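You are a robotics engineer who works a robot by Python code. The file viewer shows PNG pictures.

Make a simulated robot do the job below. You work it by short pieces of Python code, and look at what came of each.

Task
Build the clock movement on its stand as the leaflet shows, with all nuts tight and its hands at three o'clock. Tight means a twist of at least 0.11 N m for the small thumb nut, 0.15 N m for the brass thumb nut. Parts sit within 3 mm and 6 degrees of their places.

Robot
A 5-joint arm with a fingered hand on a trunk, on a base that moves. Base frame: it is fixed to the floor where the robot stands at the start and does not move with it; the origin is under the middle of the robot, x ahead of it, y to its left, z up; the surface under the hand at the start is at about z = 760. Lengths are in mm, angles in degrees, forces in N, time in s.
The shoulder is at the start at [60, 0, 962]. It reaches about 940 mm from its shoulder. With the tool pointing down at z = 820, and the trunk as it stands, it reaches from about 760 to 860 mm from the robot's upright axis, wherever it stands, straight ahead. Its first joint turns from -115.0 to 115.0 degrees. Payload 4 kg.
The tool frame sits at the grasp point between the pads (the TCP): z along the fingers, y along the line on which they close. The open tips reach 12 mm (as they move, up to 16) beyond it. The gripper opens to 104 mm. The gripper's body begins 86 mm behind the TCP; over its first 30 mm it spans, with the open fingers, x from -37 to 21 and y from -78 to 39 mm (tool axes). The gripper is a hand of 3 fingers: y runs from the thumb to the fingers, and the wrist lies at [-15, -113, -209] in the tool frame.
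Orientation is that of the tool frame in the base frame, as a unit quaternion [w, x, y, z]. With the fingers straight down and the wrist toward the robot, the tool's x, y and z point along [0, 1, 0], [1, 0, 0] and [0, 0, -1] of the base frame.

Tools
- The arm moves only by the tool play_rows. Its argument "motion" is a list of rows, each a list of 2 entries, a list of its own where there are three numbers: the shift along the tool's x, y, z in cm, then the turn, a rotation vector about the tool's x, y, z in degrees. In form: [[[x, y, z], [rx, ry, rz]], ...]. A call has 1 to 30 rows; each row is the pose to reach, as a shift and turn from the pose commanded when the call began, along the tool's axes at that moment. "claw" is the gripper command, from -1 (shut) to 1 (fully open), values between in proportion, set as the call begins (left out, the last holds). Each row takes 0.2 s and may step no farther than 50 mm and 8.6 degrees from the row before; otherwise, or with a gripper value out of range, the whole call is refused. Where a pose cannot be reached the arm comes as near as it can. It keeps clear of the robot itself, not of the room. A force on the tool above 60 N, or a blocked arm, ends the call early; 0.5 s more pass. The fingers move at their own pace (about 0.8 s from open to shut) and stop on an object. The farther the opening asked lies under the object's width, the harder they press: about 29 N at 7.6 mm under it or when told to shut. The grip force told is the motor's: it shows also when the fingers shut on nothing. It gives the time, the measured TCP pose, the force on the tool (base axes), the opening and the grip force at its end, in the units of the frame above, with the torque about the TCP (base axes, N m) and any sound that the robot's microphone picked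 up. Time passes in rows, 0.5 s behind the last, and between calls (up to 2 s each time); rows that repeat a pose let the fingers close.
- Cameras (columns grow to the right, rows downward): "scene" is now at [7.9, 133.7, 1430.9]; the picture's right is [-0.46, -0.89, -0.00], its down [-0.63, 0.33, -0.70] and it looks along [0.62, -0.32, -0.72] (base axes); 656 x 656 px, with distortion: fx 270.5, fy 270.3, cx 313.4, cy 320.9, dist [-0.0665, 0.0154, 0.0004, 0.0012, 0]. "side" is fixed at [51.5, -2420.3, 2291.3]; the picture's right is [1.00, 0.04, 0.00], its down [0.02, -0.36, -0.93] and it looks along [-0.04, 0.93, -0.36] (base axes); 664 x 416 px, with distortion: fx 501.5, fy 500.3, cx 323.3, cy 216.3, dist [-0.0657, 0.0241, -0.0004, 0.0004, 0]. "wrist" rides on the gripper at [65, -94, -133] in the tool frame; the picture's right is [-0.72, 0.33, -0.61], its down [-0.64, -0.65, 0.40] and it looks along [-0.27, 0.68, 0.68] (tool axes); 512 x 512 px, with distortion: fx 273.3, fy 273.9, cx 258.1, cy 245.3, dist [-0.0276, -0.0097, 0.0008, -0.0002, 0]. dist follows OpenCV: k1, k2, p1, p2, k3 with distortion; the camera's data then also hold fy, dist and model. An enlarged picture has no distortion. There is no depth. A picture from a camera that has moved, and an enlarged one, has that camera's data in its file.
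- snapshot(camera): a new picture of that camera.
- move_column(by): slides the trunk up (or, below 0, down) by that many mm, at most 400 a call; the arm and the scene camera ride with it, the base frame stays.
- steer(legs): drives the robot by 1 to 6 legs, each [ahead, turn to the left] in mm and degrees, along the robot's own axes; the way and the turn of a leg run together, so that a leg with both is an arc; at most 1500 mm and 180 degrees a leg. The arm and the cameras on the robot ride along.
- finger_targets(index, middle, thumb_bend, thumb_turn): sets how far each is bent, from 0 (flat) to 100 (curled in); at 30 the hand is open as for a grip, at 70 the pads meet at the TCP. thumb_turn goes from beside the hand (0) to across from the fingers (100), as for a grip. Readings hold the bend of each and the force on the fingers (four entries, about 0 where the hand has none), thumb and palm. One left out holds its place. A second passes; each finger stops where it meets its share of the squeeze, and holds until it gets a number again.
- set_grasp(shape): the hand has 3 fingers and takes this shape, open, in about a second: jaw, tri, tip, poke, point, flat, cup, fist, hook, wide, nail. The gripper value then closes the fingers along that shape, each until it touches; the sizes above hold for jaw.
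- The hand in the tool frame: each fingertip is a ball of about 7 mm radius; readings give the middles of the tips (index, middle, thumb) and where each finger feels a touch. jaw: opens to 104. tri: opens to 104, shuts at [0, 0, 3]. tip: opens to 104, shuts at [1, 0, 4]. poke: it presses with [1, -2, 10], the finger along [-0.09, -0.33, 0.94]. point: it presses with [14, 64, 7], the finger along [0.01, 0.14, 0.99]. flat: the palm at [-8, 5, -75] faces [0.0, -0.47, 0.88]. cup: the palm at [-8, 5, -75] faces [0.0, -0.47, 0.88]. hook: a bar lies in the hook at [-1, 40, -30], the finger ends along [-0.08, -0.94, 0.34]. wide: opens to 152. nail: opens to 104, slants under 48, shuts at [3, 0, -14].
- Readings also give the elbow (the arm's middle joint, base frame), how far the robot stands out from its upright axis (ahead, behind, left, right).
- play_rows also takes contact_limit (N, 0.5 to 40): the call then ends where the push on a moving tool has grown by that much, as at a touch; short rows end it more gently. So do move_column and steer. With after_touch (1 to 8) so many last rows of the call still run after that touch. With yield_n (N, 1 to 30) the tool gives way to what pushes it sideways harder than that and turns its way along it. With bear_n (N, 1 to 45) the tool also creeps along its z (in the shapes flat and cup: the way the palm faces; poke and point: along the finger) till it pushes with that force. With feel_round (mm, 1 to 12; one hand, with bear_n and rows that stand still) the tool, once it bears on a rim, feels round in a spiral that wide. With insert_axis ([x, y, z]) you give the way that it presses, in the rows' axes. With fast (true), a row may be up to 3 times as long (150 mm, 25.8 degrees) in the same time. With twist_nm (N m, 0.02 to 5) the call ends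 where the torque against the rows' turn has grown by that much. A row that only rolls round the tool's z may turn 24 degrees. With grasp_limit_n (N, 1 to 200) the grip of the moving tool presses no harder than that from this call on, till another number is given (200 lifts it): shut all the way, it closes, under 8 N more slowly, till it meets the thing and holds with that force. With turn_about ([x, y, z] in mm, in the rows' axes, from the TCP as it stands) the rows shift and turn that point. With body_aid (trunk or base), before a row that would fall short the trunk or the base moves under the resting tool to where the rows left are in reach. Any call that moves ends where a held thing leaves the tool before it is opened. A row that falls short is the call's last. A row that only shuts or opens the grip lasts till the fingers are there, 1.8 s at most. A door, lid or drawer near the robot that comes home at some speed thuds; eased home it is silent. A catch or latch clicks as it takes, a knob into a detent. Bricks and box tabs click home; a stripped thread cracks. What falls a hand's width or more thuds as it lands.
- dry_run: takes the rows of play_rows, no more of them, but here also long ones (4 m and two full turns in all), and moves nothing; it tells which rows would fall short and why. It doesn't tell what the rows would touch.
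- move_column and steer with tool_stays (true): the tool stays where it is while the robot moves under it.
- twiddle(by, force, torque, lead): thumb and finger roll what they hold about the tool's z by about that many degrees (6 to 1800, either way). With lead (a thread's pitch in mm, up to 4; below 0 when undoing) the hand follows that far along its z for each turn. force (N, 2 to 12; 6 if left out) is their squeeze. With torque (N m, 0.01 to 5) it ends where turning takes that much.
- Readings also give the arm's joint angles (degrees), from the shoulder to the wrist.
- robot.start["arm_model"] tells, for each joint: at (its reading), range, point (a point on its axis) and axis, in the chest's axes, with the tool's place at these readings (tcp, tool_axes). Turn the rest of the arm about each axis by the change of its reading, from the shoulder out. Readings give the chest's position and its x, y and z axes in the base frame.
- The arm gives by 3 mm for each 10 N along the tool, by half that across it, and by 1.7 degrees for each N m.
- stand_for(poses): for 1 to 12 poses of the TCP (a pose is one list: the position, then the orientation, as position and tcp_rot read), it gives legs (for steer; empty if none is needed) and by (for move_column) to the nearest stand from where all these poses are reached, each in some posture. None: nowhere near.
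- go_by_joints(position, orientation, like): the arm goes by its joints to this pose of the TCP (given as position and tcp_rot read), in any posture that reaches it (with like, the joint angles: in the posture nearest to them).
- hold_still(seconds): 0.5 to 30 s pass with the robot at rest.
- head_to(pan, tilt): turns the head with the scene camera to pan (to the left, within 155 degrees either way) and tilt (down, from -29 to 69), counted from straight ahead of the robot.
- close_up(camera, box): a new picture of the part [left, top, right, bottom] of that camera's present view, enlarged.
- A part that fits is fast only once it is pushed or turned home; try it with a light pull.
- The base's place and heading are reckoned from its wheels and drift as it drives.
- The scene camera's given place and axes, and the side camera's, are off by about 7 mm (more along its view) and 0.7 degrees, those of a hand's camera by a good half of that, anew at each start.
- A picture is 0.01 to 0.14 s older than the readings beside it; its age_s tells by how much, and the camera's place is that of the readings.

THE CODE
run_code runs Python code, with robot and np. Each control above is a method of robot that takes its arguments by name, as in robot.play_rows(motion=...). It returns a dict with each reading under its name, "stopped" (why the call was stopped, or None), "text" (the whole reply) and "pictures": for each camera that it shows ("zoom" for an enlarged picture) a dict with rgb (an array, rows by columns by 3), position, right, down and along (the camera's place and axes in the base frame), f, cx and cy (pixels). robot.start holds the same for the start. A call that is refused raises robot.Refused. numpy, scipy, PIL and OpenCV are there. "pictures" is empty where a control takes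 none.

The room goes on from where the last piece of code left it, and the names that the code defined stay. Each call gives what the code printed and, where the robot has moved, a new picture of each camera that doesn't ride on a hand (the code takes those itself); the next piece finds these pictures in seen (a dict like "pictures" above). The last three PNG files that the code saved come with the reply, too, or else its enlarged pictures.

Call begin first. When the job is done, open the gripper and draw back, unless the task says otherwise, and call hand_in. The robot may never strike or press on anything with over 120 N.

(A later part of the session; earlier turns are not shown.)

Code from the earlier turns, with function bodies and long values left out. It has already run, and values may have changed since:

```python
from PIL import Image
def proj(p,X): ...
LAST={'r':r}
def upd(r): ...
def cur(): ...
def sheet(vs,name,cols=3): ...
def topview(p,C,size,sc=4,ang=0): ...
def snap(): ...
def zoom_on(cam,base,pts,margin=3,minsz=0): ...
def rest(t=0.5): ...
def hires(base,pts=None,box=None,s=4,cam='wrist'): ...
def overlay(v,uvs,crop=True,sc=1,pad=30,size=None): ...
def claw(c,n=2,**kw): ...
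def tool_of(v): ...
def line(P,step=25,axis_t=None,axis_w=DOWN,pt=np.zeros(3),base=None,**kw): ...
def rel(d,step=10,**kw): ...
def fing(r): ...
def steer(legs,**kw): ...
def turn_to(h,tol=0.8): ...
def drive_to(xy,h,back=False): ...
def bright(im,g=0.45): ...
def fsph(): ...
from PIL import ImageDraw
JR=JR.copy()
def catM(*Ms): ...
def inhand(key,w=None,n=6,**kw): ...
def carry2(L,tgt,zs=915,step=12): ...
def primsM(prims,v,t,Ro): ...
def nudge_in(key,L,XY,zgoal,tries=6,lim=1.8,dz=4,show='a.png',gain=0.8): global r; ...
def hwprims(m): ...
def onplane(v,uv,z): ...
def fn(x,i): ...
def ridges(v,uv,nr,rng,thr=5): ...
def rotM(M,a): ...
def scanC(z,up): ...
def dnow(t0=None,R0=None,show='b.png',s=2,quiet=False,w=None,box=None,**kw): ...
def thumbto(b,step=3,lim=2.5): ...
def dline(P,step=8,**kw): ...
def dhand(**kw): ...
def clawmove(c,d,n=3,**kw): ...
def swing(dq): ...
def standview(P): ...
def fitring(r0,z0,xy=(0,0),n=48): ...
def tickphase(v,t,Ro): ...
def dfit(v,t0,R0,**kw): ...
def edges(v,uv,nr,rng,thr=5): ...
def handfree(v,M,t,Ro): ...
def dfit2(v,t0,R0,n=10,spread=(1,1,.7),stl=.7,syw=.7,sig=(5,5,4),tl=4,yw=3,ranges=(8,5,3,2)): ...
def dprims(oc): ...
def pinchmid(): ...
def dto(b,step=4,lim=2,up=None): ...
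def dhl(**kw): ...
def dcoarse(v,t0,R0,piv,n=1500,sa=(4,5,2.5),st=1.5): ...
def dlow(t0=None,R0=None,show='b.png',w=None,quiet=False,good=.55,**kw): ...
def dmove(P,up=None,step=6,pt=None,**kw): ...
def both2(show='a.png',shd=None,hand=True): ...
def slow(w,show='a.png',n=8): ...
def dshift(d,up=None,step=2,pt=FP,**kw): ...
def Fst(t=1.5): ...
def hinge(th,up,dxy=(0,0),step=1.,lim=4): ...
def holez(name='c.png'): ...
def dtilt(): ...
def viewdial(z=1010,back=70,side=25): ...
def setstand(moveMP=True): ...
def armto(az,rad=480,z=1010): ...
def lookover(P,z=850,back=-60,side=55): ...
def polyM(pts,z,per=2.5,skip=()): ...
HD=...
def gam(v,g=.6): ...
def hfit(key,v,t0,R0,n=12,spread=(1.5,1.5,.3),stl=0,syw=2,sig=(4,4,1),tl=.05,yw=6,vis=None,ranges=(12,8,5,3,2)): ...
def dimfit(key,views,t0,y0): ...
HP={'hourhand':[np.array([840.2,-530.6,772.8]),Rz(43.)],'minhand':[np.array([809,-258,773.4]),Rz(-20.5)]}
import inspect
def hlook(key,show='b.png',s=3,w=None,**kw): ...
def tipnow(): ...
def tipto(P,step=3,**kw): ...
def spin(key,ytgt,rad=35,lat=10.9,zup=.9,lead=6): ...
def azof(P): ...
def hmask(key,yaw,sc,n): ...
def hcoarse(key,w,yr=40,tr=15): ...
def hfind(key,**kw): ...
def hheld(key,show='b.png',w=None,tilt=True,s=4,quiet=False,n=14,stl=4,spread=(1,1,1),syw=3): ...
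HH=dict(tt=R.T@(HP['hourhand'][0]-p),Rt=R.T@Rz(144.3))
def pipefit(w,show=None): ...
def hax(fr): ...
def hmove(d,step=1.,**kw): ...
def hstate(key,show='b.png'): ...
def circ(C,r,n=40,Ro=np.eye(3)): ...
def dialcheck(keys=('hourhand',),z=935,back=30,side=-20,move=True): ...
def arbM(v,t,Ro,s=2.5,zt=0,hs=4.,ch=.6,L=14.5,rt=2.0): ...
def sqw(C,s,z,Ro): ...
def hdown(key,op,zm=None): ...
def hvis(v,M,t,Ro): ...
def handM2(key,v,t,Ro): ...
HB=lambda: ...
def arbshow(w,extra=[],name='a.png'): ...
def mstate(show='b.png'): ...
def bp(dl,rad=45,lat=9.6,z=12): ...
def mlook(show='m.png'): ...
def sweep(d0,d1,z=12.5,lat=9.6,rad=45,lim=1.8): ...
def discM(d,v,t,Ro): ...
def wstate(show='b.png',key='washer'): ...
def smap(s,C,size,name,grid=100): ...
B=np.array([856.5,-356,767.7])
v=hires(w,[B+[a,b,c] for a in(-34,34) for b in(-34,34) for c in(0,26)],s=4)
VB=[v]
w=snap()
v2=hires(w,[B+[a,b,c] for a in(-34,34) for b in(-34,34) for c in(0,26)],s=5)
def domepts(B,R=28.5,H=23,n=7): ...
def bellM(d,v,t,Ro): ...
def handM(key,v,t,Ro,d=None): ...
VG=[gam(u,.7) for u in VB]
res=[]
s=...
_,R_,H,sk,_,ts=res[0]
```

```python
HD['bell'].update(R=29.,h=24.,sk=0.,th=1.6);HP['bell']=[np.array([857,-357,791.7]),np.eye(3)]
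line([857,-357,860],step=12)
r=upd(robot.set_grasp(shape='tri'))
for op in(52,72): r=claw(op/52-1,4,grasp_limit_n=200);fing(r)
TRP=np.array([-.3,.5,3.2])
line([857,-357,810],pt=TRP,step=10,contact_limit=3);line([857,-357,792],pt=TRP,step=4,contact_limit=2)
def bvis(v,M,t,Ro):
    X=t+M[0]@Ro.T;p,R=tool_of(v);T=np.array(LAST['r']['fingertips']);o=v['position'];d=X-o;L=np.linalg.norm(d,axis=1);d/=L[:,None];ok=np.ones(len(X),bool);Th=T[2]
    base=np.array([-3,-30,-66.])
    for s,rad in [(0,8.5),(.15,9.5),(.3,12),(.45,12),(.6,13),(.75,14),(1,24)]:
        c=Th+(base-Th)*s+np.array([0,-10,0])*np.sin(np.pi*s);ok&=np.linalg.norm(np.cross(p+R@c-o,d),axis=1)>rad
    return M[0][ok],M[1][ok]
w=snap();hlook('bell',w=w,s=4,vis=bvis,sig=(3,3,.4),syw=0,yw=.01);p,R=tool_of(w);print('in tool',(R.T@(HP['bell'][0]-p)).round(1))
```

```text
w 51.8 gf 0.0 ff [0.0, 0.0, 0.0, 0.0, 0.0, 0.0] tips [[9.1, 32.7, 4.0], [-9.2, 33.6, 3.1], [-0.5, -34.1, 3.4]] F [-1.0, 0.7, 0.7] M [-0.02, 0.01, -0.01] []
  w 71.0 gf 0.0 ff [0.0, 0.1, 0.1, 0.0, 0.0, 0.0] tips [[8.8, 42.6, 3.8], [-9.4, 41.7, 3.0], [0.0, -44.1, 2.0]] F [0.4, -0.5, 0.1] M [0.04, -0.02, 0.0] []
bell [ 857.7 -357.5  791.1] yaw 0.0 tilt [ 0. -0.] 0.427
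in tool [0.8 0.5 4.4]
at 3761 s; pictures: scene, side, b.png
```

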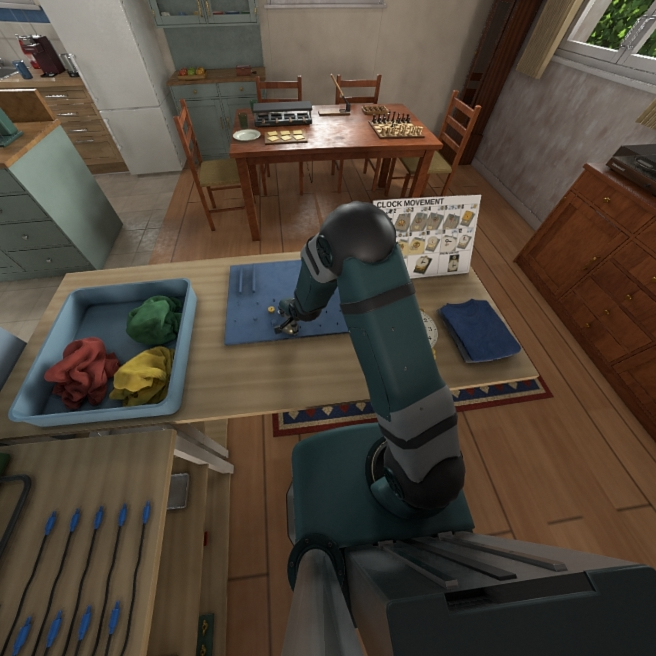

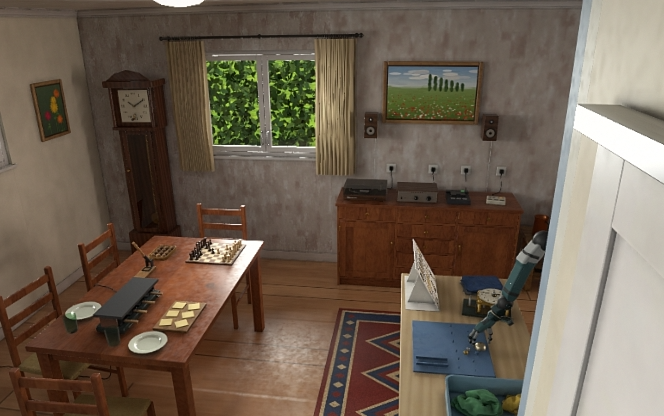

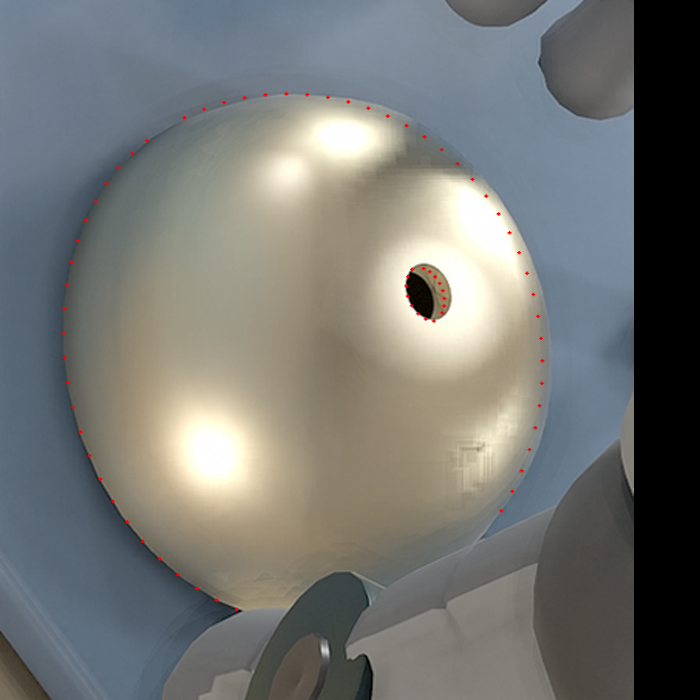

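```python
p,R=cur();P=p+R@(TRP+[1.0,.5,0])
line([P[0],P[1],782],pt=TRP,step=3,contact_limit=2)
r=line([P[0],P[1],771],pt=TRP,step=1.,contact_limit=1.8);p,R=cur();print((p+R@TRP).round(1));fing(r)
rel([0,0,.4]);r=claw(-1,6,grasp_limit_n=4);fing(r);r=claw(-1,3,grasp_limit_n=6);fing(r)
def bheld(show='b.png',w=None,quiet=False,n=16,spread=(1,1,1),stl=2):
    w=snap() if w is None else w;p,R=tool_of(w);t0=p+R@HH['tt'];R0=R@HH['Rt']
    v=gam(hires(w,[t0+[a,b,c] for a in(-33,33) for b in(-33,33) for c in(-26,2)],s=4),.7);t,Ro,info=hfit('bell',v,t0,R0,n=n,spread=spread,stl=stl,syw=0,sig=(3,3,2),tl=6,yw=.01,vis=bvis)
    if info['score']>.25: HH.update(tt=R.T@(t-p),Rt=R.T@Ro,t=t,R=Ro)
    if not quiet: print('bell in tool',(R.T@(t-p)).round(1),'world',t.round(1),'tilt',np.degrees(np.arcsin(Ro[:2,2])).round(1),'in tool',np.degrees(np.arcsin((R.T@Ro)[:2,2])).round(1),info['score'])
    if show: Image.fromarray(overlay(v,info['uv'],size=700,pad=60)).save(show)
p,R=cur();HH.update(tt=R.T@(HP['bell'][0]-p),Rt=R.T);bheld('a.png')
r=rel([0,0,6],step=2);fing(r);bheld()
```

```text
STOP: stopped in row 10: the force on the tool changed by as much as was asked; the commanded pose now lies on the row's line, as far along as the tool got
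[ 857.1 -356.5  778. ]
  w 71.0 gf 0.1 ff [0.0, 2.3, 0.0, 0.0, 0.0, 0.0] tips [[8.8, 42.6, 3.8], [-8.2, 43.4, 4.1], [0.0, -44.1, 2.0]] F [0.2, 0.9, 2.5] M [0.0, 0.1, -0.01] [('touch', [None, [-11.5, 43.5, 12.1], None])]
  w 47.4 gf 3.9 ff [1.8, 1.7, 0.1, 0.0, 3.5, 0.0] tips [[8.5, 30.1, 4.4], [-9.1, 30.3, 3.5], [0.5, -31.5, 2.9]] F [0.4, 0.5, -0.6] M [0.01, 0.03, 0.0] [('touch', [[6.9, 24.7, 5.2], [-7.3, 25.6, 5.1], [0.0, -26.1, 3.5]])]
  w 46.0 gf 6.6 ff [2.6, 3.0, 0.1, 0.0, 5.6, 0.1] tips [[8.5, 30.1, 4.4], [-9.1, 30.3, 3.5], [0.5, -31.5, 2.9]] F [0.3, -0.2, 0.7] M [0.0, 0.01, -0.01] [('touch', [[7.6, 24.9, 5.6], [-7.4, 25.4, 5.0], [0.3, -25.9, 5.0]])]
bell in tool [ 0.2  0.4 -8.5] world [ 857.3 -357.5  790. ] tilt [ 7.5 -1.8] in tool [ 4.6 -6.3] 0.557
  w 44.2 gf 6.0 ff [1.9, 2.1, 0.0, 0.1, 3.9, 0.0] tips [[9.0, 28.2, 4.5], [-8.5, 29.0, 3.8], [0.1, -29.5, 3.0]] F [0.6, -1.2, -0.7] M [-0.04, -0.02, 0.0] [('touch', [[7.4, 22.4, 5.3], [-7.1, 23.8, 4.6], [-2.1, -23.9, 4.0]])]
bell in tool [  1.1  -0.9 -10. ] world [ 859.3 -359.1  796. ] tilt [-0.4 -2.4] in tool [2.2 1.3] 0.55
at 3770 s; pictures: scene, side, a.png, b.png
```

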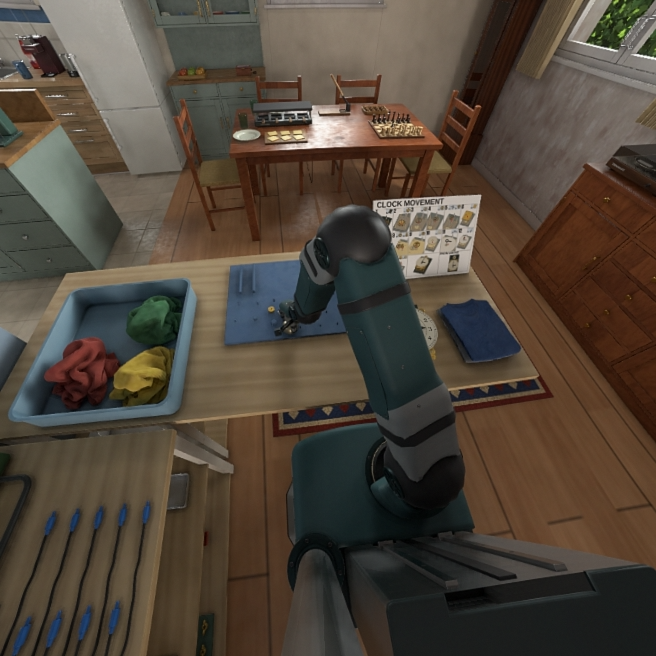

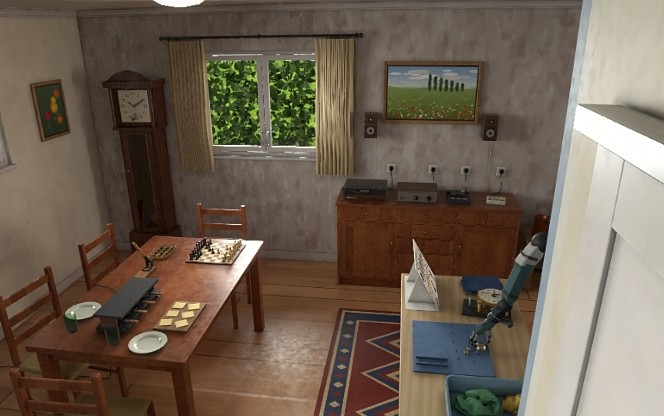

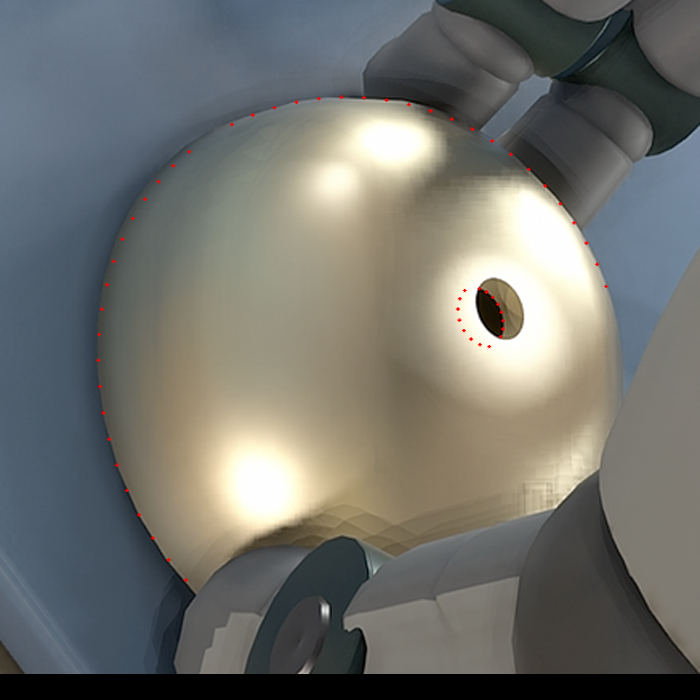

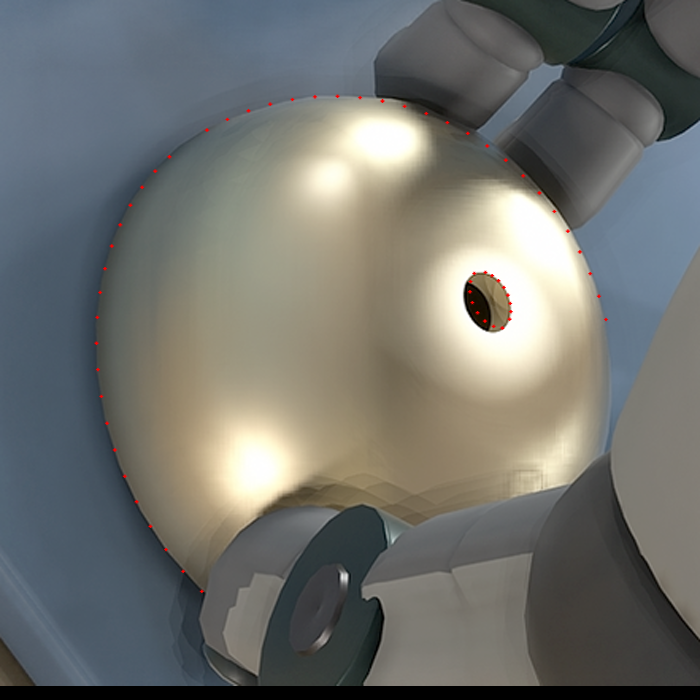

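```python
for i in range(3):
    r=rest(3);print(r['grip_width'],r['grip_force'],r['finger forces'],r['mean force'],r['touch']);bheld(show='b.png' if i==2 else None,n=10,spread=(.5,.5,.5),stl=1)
```

```text
43.8 6.2 [2.4, 2.7, 0.1, 0.0, 4.6, 0.0] [-0.18, -0.18, 0.47] [[7.2, 23.2, 5.1], [-7.6, 23.9, 4.9], [-1.9, -24.1, 3.7]]
bell in tool [ 0.7 -1.2 -9.3] world [ 859.6 -358.6  795.6] tilt [-0.7 -2.2] in tool [1.9 1.5] 0.557
43.8 5.7 [2.4, 2.7, 0.0, 0.1, 4.7, 0.0] [-0.08, -0.02, 0.84] [[7.4, 23.2, 4.8], [-6.8, 23.6, 5.2], [-0.9, -23.7, 3.2]]
bell in tool [ 0.8 -1.4 -9.4] world [ 859.8 -358.6  795.8] tilt [ 0.4 -1.8] in tool [1.9 0.3] 0.59
43.8 6.1 [2.3, 2.8, 0.1, 0.1, 4.6, 0.0] [0.22, -0.36, 0.86] [[7.2, 22.7, 5.2], [-6.8, 24.2, 4.2], [-1.8, -23.9, 3.3]]
bell in tool [ 0.7 -1.4 -9.4] world [ 859.8 -358.7  795.7] tilt [ 0.4 -1.7] in tool [1.8 0.3] 0.562
at 3779 s; pictures: scene, side, b.png
```

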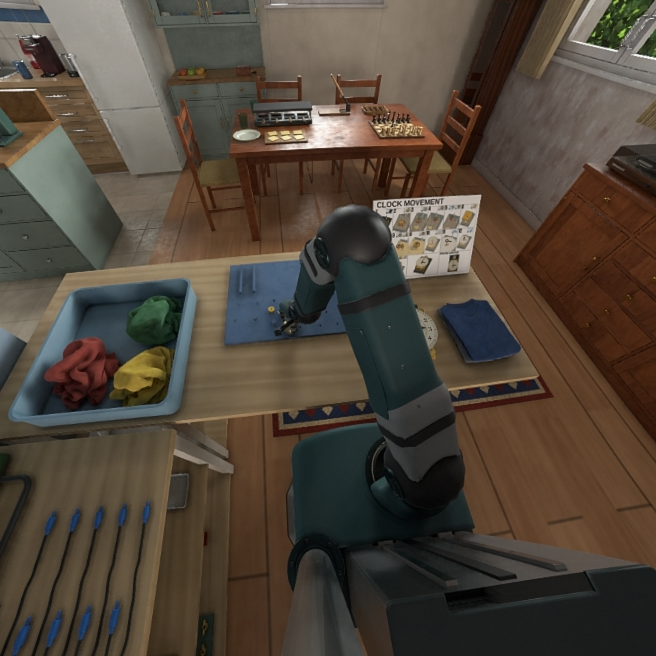

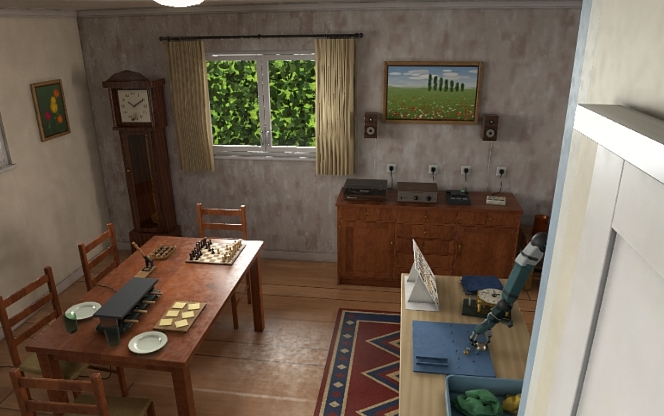

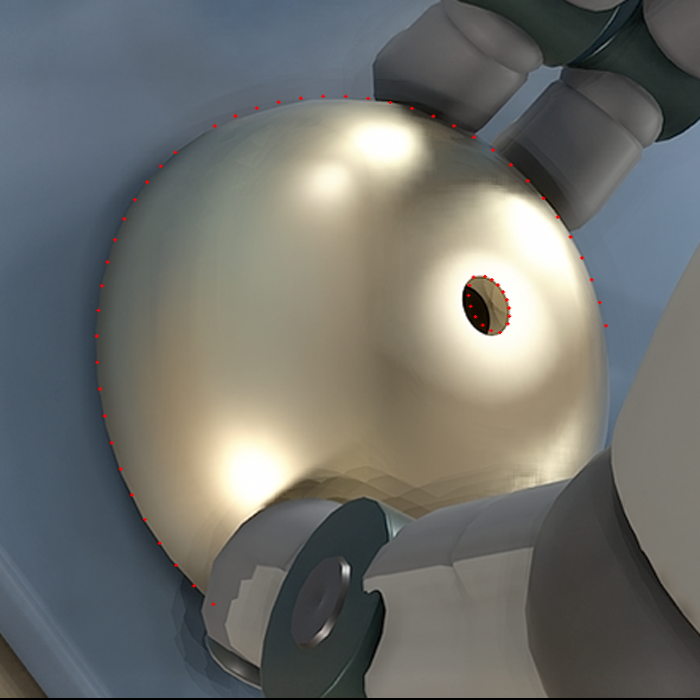

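```python
z0=cur()[0][2];r=rel([0,0,6],step=1.5);r=rest(2);print(cur()[0][2]-z0,r['grip_width'],r['grip_force'],r['finger forces'],r['mean force'],r['touch']);bheld(n=25,spread=(1,1,2),stl=1)
```

```text
6.300000000000068 33.8 5.2 [1.0, 2.7, 0.1, 0.1, 4.3, 0.0] [0.07, -0.22, 2.74] [[7.0, 19.3, 9.1], [-4.5, 23.5, 11.3], [-1.3, -20.9, 6.9]]
bell in tool [  4.2  -5.4 -11. ] world [ 863.9 -358.9  804.2] tilt [-1.7 -9.8] in tool [8.7 5.2] 0.336
at 3782 s; pictures: scene, side, b.png
```

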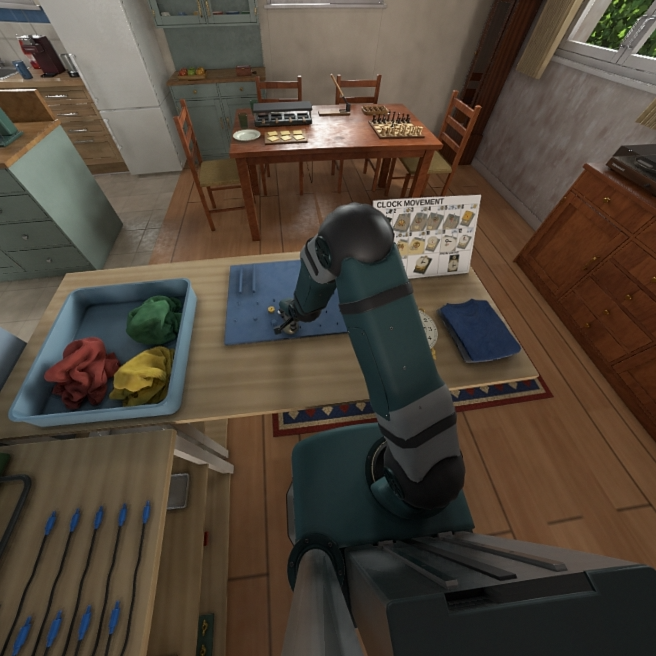

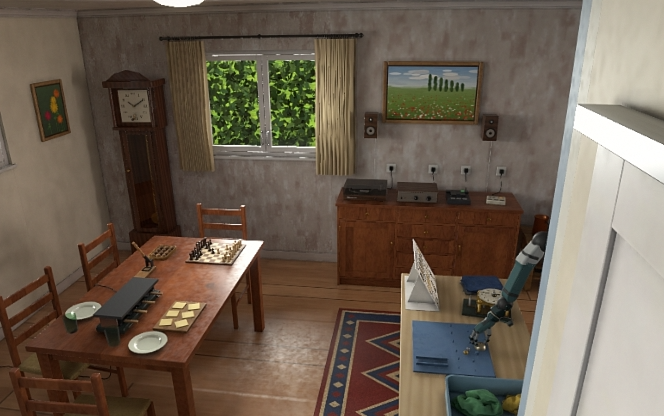

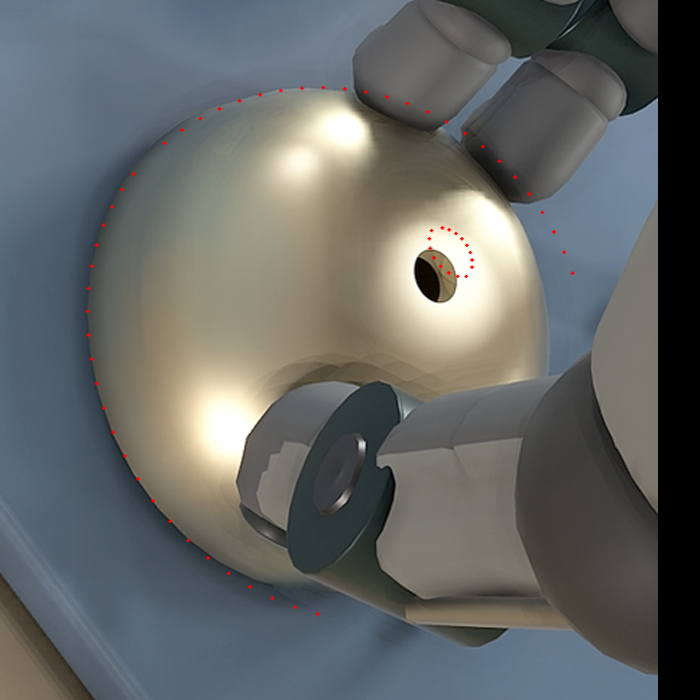

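```python
r=claw(66/52-1,4,grasp_limit_n=200)
w=snap();hlook('bell',w=w,s=4,vis=bvis,sig=(3,3,.3),syw=0,yw=.01,spread=(2,2,.1),n=20,show='a.png');p,R=tool_of(w);e=R.T@(HP['bell'][0]-p);print('in tool',e.round(1))
F0=np.mean([rest(1)['mean force'] for i in range(2)],0);print('F0',F0)
p,R=cur();P=p+R@np.array([e[0]-.5,e[1]+.5,3.2]);AXB=np.array([0,-np.sin(np.radians(1.3)),np.cos(np.radians(1.3))])
line([P[0],P[1],782],pt=TRP,axis_t=AXB,step=3,contact_limit=2)
r=line([P[0],P[1],771],pt=TRP,axis_t=AXB,step=1.,contact_limit=2);p,R=cur();print((p+R@TRP).round(1));fing(r)
r=claw(-1,6,grasp_limit_n=5,bear_n=2.5);fing(r);r=claw(-1,4,grasp_limit_n=14);fing(r)
p0,R0=cur()
for i in range(6):
    line(p0+R0@TRP+[0,0,1.*(i+1)],pt=TRP,axis_t=AXB,step=.5);r=rest(1);print('%.1f'%(cur()[0][2]-p0[2]),r['grip_width'],r['grip_force'],r['finger forces'],r['mean force'])
Image.fromarray(bright(hires(snap(),[HP['bell'][0]+[a,b,c] for a in(-36,36) for b in(-36,36) for c in(-26,8)],s=4)['rgb'],.7)).save('b.png')
```

```text
bell [ 856.4 -356.2  791.5] yaw 0.0 tilt [ 0. -0.] 0.464
in tool [-1.8 -0.4  0.7]
F0 [-0.01 -0.12  0.08]
STOP: stopped in row 5: the force on the tool changed by as much as was asked; the commanded pose now lies on the row's line, as far along as the tool got
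[ 856.2 -355.1  777.8]
  w 65.6 gf 0.0 ff [0.0, 0.0, 0.0, 0.0, 0.4, 0.0] tips [[9.2, 39.9, 4.9], [-8.3, 39.7, 3.0], [-0.4, -41.1, 2.8]] F [-0.7, -0.7, 0.3] M [0.01, -0.03, -0.01] [('touch', [None, None, [-1.5, -45.4, 10.5]])]
  w 45.3 gf 4.9 ff [2.4, 2.8, 0.1, 0.0, 6.4, 0.0] tips [[9.4, 28.4, 4.6], [-9.6, 28.3, 4.7], [0.2, -32.9, 3.1]] F [-0.4, 0.2, 2.2] M [0.01, -0.08, 0.03] [('touch', [[7.7, 23.4, 4.5], [-7.3, 23.2, 4.9], [0.2, -31.5, 7.4]])]
  w 42.2 gf 13.9 ff [6.0, 7.1, 0.0, 0.1, 12.6, 0.0] tips [[9.1, 25.6, 4.6], [-7.8, 27.9, 4.0], [0.2, -32.9, 3.1]] F [0.2, -0.3, 2.6] M [-0.01, 0.03, -0.02] [('touch', [[7.2, 21.8, 4.8], [-7.0, 22.9, 6.1], [-0.8, -27.4, 4.9]])]
1.4 42.0 13.6 [5.5, 6.4, 0.0, 0.0, 11.6, 0.1] [0.11, 0.01, -0.44]
0.4 41.4 13.9 [5.8, 6.2, 0.0, 0.1, 12.3, 0.0] [-0.25, 0.55, 0.84]
1.6 40.8 14.0 [5.0, 6.6, 0.0, 0.0, 11.0, 0.0] [0.1, 0.12, -0.83]
5.4 41.4 14.0 [4.9, 7.6, 0.0, 0.0, 11.5, 0.0] [0.13, -0.12, -0.69]
5.4 40.9 14.0 [4.8, 7.3, 0.0, 0.0, 11.1, 0.0] [0.04, 0.11, -1.07]
6.6 39.5 14.6 [4.7, 7.0, 0.0, 0.0, 11.0, 0.0] [-0.13, 0.1, -0.67]
at 3805 s; pictures: scene, side, a.png, b.png
```

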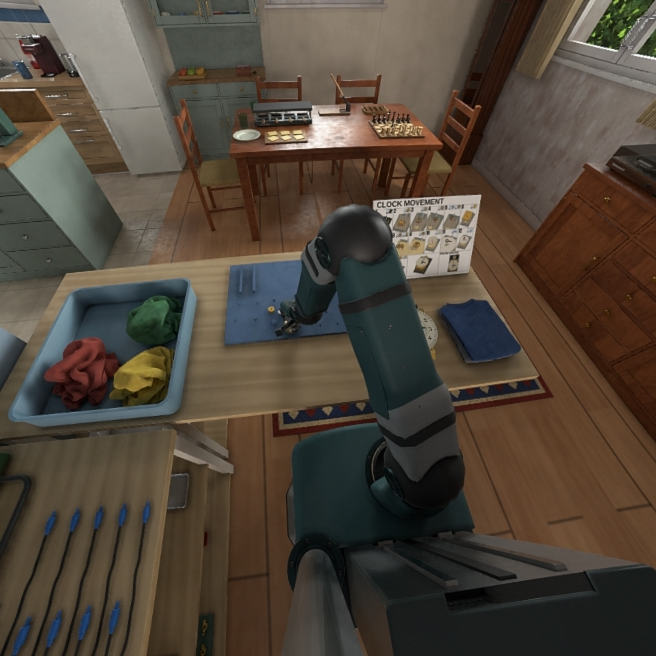

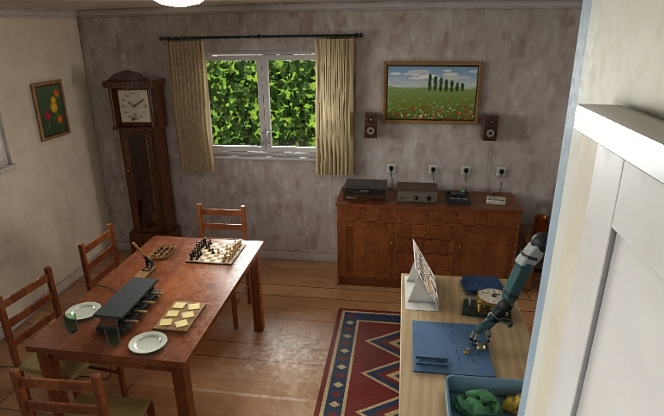

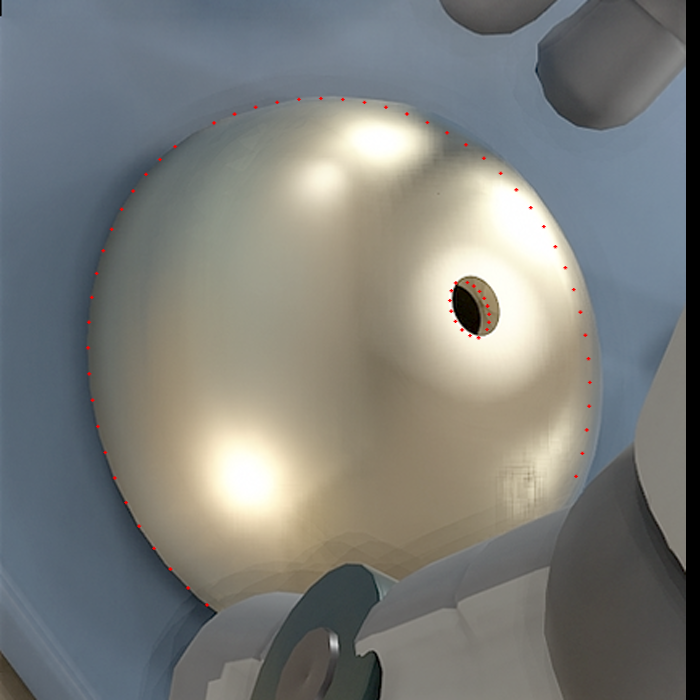

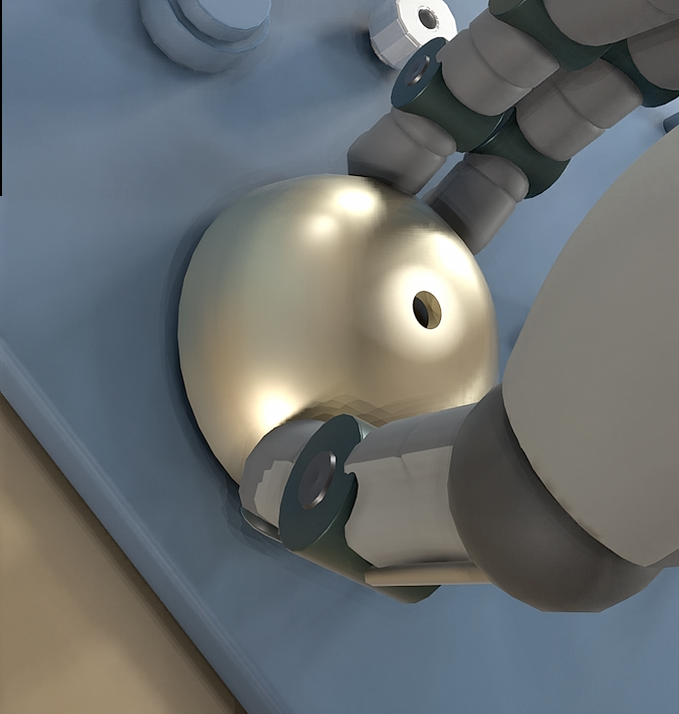

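```python
p,R=cur();P=p+R@TRP
r=line([P[0],P[1],776],pt=TRP,axis_t=AXB,step=.7,contact_limit=2.5);fing(r)
r=claw(70/52-1,5,grasp_limit_n=200);rel([0,0,20],step=5);p,R=cur();line([p[0],p[1],840],step=10)
hlook('bell',s=4,vis=bvis,sig=(4,4,.3),syw=0,yw=.01,spread=(2,2,.1),n=20,show='a.png')
r=upd(robot.set_grasp(shape='nail'))
for op in(72,66,62,58,55,51,47,43):
    r=claw(op/52-1,4);print(op,r['grip_width'],r['fingertips'][0],r['fingertips'][2],r['bend'])
```

```text
STOP: stopped in row 5: the force on the tool changed by as much as was asked; the commanded pose now lies on the row's line, as far along as the tool got
  w 39.5 gf 13.7 ff [4.6, 7.3, 0.0, 0.0, 11.7, 0.0] tips [[9.5, 25.1, 4.0], [-7.9, 27.7, 4.3], [0.4, -29.8, 3.5]] F [0.3, -0.6, 0.0] M [0.04, -0.05, -0.01] [('touch', [[6.6, 20.7, 5.1], [-6.9, 22.8, 6.6], [-0.8, -25.6, 4.8]])]
bell [ 855.  -355.   791.9] yaw 0.0 tilt [ 0. -0.] 0.527
72 71.4 [0.1, 42.1, 3.8] [0.1, -44.4, 3.1] [43.0, 93.0, 44.0, 100.0]
66 68.4 [1.3, 25.5, 0.0] [0.5, -26.4, 1.1] [58.0, 97.0, 50.0, 100.0]
62 61.5 [-0.6, 36.7, -3.7] [0.4, -38.3, -3.8] [50.0, 93.0, 38.0, 100.0]
58 57.7 [-0.2, 34.6, -5.8] [0.6, -35.6, -7.4] [53.0, 93.0, 38.0, 100.0]
55 54.9 [0.1, 33.6, -8.9] [0.5, -35.3, -8.7] [55.0, 93.0, 38.0, 100.0]
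51 51.5 [0.1, 32.4, -12.0] [-0.4, -31.9, -12.8] [58.0, 93.0, 38.0, 100.0]
47 47.8 [1.2, 30.0, -13.8] [0.4, -32.0, -14.1] [61.0, 93.0, 39.0, 100.0]
43 42.7 [1.2, 28.2, -13.1] [1.4, -29.4, -15.5] [63.0, 93.0, 41.0, 100.0]
at 3822 s; pictures: scene, side, a.png
```

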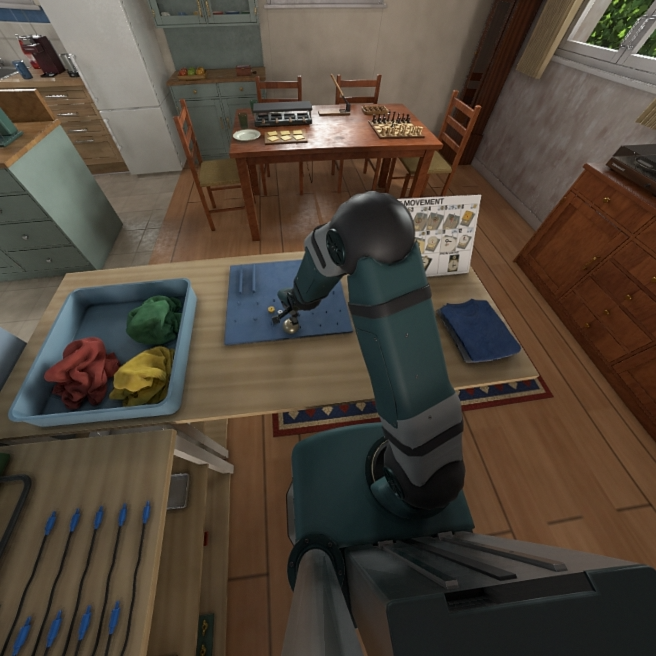

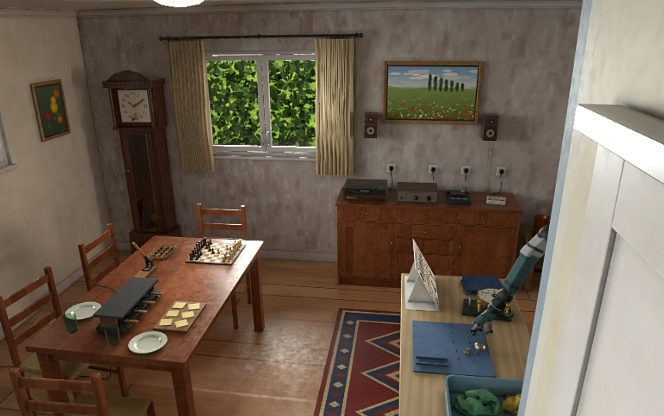

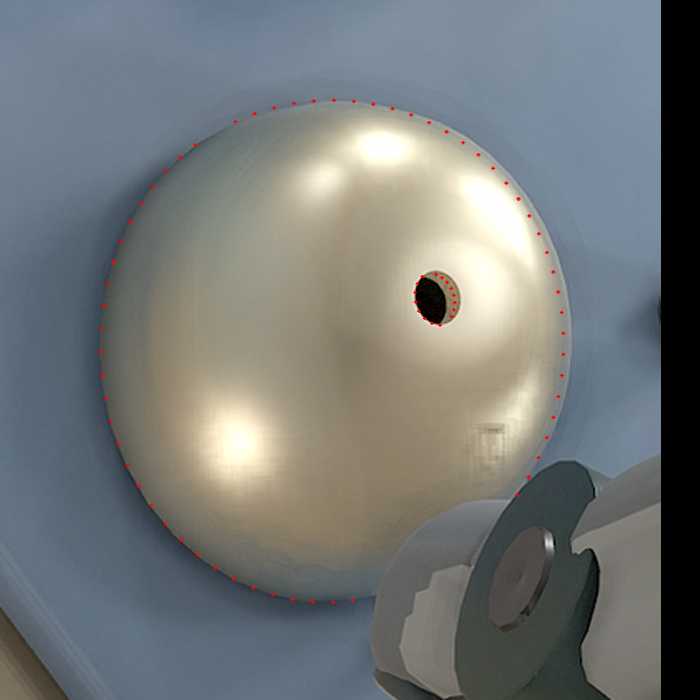

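```python
r=claw(58.5/52-1,5);fing(r);NB=np.array([0.5,-1.,-7.]);t=HP['bell'][0].copy()
line([t[0],t[1],805],pt=NB,step=8,contact_limit=3);line([t[0],t[1],787],pt=NB,step=3,contact_limit=2)
def bellpos(show='b.png',w=None):
    """bell standing level on a surface: fit the rim only"""
    w=snap() if w is None else w;t0=HP['bell'][0];v=gam(hires(w,[t0+[a,b,c] for a in(-34,34) for b in(-34,34) for c in(-26,2)],s=4),.7)
    t,Ro,info=hfit('bell',v,t0,np.eye(3),n=14,spread=(1.2,1.2,.1),syw=0,yw=.01,sig=(3,3,.25),vis=hvis);HP['bell']=[t,Ro];p,R=tool_of(w);e=R.T@(t-p)
    print('bell',t.round(1),'in tool',e.round(1),info['score'])
    if show: Image.fromarray(overlay(v,info['uv'],size=700,pad=90)).save(show)
    return e
e=bellpos(None);p,R=cur();P=p+R@np.array([e[0]-.3,e[1]+.3,-7.])
line([P[0],P[1],781],pt=NB,step=2,contact_limit=2);r=line([P[0],P[1],771],pt=NB,step=1,contact_limit=2);fing(r);e=bellpos()
```

```text
w 58.6 gf 0.1 ff [0.1, 0.0, 0.1, 0.0, 0.0, 0.0] tips [[0.5, 35.8, -5.9], [-9.3, -3.9, -47.3], [0.4, -36.3, -6.8]] F [-0.1, -0.1, 0.2] M [-0.03, -0.01, 0.0] []
bell [ 855.5 -354.8  791.8] in tool [  0.9  -1.5 -11.2] 0.481
STOP: stopped in row 5: the force on the tool changed by as much as was asked; the commanded pose now lies on the row's line, as far along as the tool got
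  w 57.9 gf 0.1 ff [0.3, 0.1, 0.0, 0.0, 0.3, 0.0] tips [[0.0, 36.6, -5.3], [-9.3, -3.9, -47.3], [0.4, -36.3, -6.8]] F [0.3, 0.9, 0.7] M [0.0, 0.03, -0.02] [('touch', [[2.3, 36.1, 2.0], None, [-2.5, -36.1, 2.3]])]
bell [ 854.5 -355.   791.7] in tool [  0.6  -1.4 -20.4] 0.345
at 3830 s; pictures: scene, side, b.png
```

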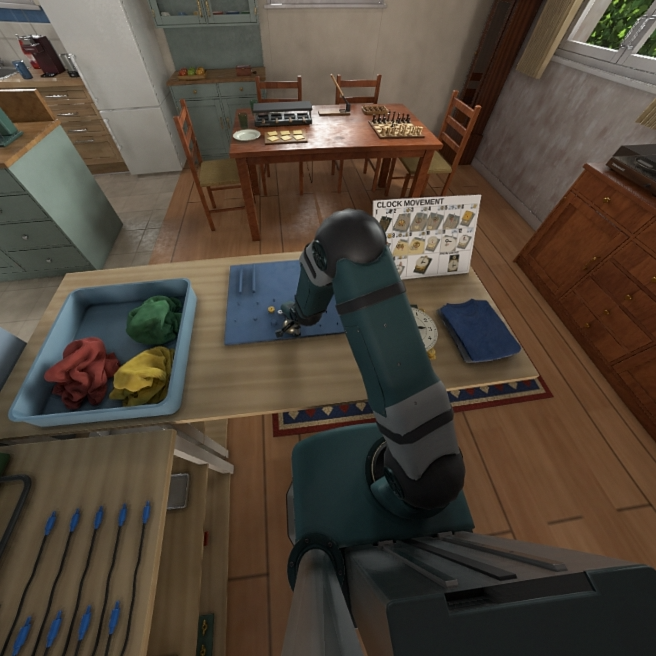

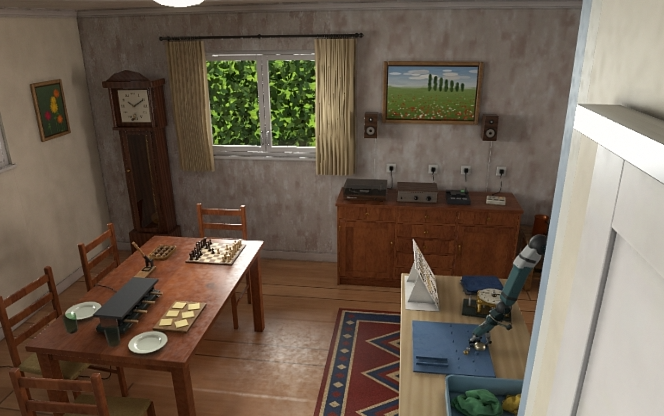

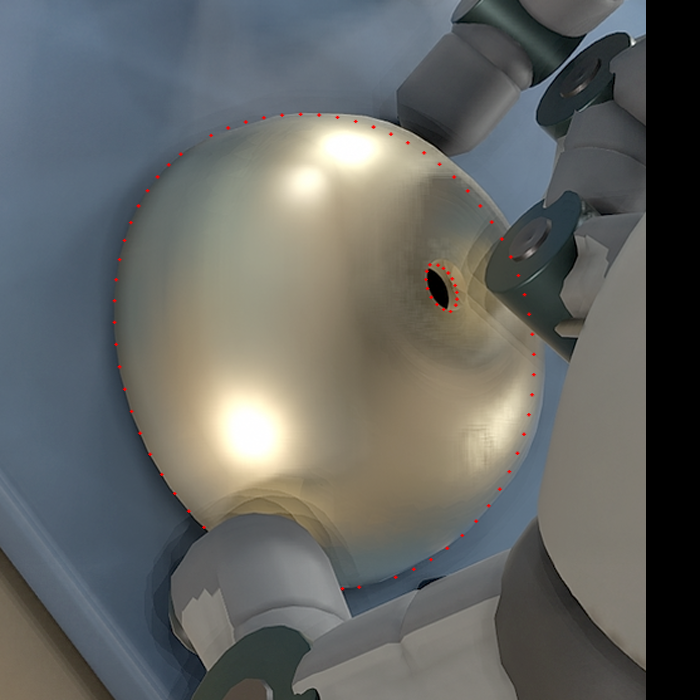

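```python
r=claw(54.5/52-1,4,grasp_limit_n=4);fing(r)
r=rel([0,0,-6],step=.7,contact_limit=2.5);fing(r);print(r['position'])
r=claw(51/52-1,4,bear_n=3);fing(r);print(r['position'])
r=claw(51/52-1,6,bear_n=3);fing(r);print(r['position'])
Image.fromarray(bright(hires(snap(),[HP['bell'][0]+[a,b,c] for a in(-40,40) for b in(-40,40) for c in(-26,8)],s=4)['rgb'],.7)).save('b.png')
```

```text
w 54.6 gf 0.1 ff [0.0, 0.0, 0.0, 0.0, 0.0, 0.1] tips [[0.0, 34.6, -8.6], [-9.3, -3.9, -47.3], [0.6, -35.3, -10.1]] F [0.0, -0.8, -0.3] M [0.0, 0.01, 0.03] []
STOP: stopped in row 7: the force on the tool changed by as much as was asked; the commanded pose now lies on the row's line, as far along as the tool got
  w 54.1 gf 0.0 ff [0.0, 1.7, 0.0, 0.1, 0.0, 0.0] tips [[0.0, 34.6, -8.6], [-9.5, -3.4, -47.7], [0.6, -35.3, -10.1]] F [-0.5, 0.3, 1.5] M [0.01, 0.03, 0.01] [('touch', [None, [-9.0, 4.3, -23.3], None])]
[853.0, -354.2, 768.9]
  w 53.6 gf 3.7 ff [1.4, 0.0, 0.0, 0.0, 1.9, 0.1] tips [[0.3, 30.3, -10.0], [-8.5, -2.5, -55.1], [-0.2, -32.9, -10.7]] F [0.9, 0.3, 1.6] M [-0.01, 0.03, 0.0] [('touch', [[1.0, 26.1, -6.8], None, [-1.9, -27.3, -6.4]])]
[853.8, -355.1, 766.9]
  w 52.9 gf 3.0 ff [2.3, 0.0, 0.0, 0.0, 2.4, 0.0] tips [[0.3, 30.3, -10.0], [-8.5, -2.5, -55.1], [-0.2, -32.9, -10.7]] F [0.6, 0.4, 3.1] M [0.0, 0.02, 0.0] [('touch', [[1.0, 27.5, -7.4], None, [-2.9, -28.5, -4.9]])]
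[853.2, -352.8, 767.6]
at 3835 s; pictures: scene, side, b.png
```

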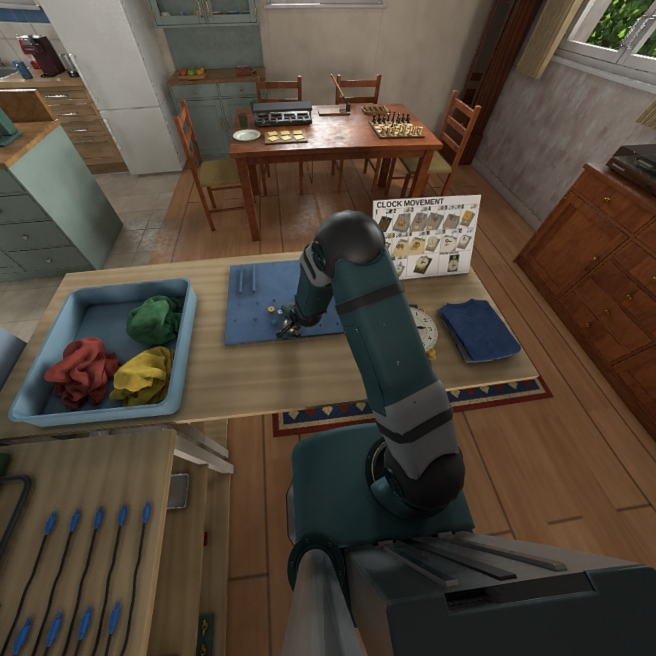

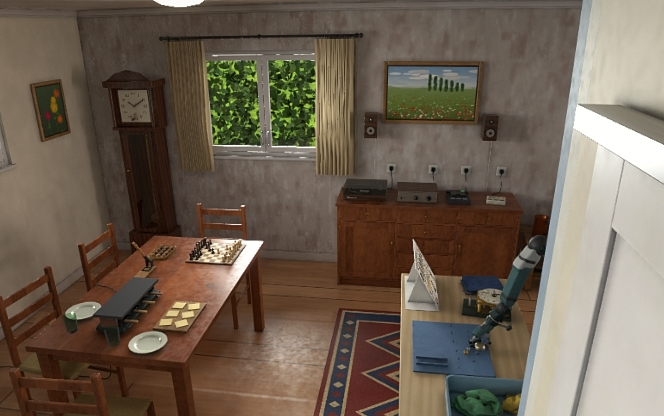

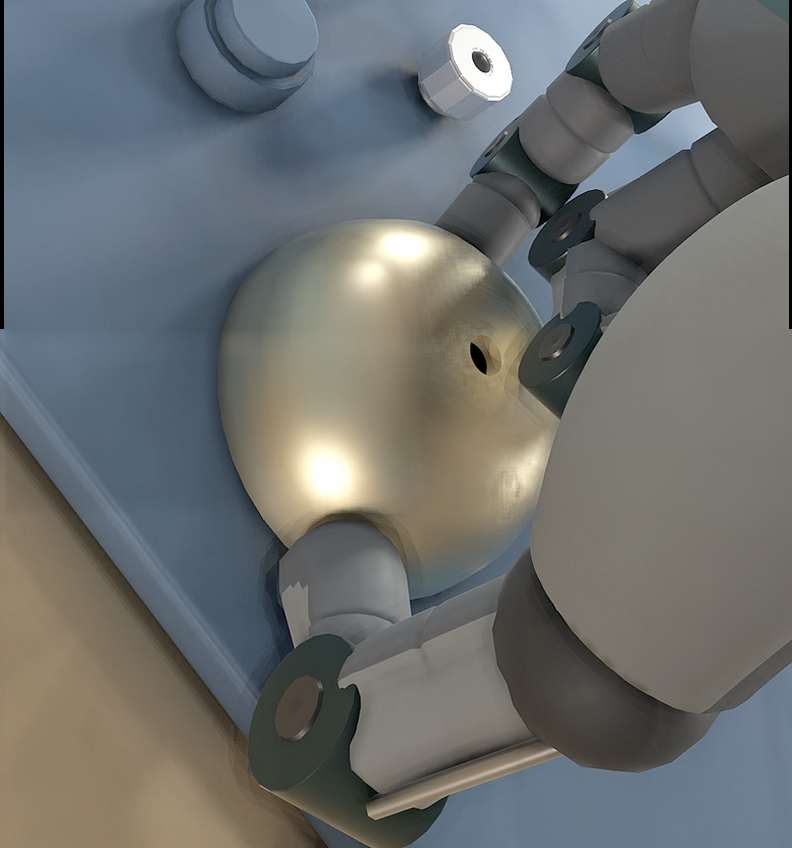

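```python
r=claw(-1,5,grasp_limit_n=8,bear_n=3);fing(r);print(r['position'])
p0,R0=cur()
for i in range(4):
    line(p0+[0,0,1.5*(i+1)],step=.75);r=rest(1);print('%.1f'%(cur()[0][2]-p0[2]),r['grip_width'],r['grip_force'],r['finger forces'],r['mean force'],r['fingertips'][0],r['fingertips'][2],r.get('touch'))
Image.fromarray(bright(hires(snap(),[HP['bell'][0]+[a,b,c] for a in(-40,40) for b in(-40,40) for c in(-26,8)],s=4)['rgb'],.7)).save('b.png')
```

```text
w 52.5 gf 8.3 ff [5.3, 0.1, 0.1, 0.1, 5.4, 0.0] tips [[1.0, 31.4, -12.0], [-8.7, -2.2, -58.4], [-0.1, -32.4, -11.8]] F [1.0, 1.0, 3.3] M [0.03, 0.02, -0.03] [('touch', [[1.8, 27.0, -8.2], None, [-2.6, -28.9, -3.6]])]
[853.8, -355.5, 766.9]
0.4 52.5 7.6 [4.6, 0.0, 0.1, 0.0, 4.7, 0.0] [0.26, 0.0, 0.99] [1.4, 30.0, -9.9] [0.2, -31.9, -13.1] [[1.7, 27.4, -8.2], None, [-1.4, -28.5, -3.6]]
1.9 52.5 7.9 [3.8, 0.0, 0.0, 0.0, 4.0, 0.0] [0.2, -0.2, -0.06] [0.0, 30.4, -10.1] [0.5, -30.9, -11.8] [[1.4, 25.6, -9.2], None, [-1.6, -26.5, -4.3]]
4.8 52.7 7.4 [2.9, 0.1, 0.1, 0.0, 2.9, 0.0] [-0.3, 0.06, 0.07] [0.0, 29.5, -11.3] [0.4, -30.0, -12.2] [[0.7, 24.9, -8.8], None, [-1.9, -25.4, -4.8]]
7.1 52.2 8.0 [2.3, 0.0, 0.0, 0.1, 2.8, 0.1] [0.38, -0.14, 0.42] [0.1, 29.0, -10.5] [0.4, -30.0, -12.2] [[0.9, 24.0, -9.3], None, [-2.2, -24.9, -4.7]]
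at 3844 s; pictures: scene, side, b.png
```

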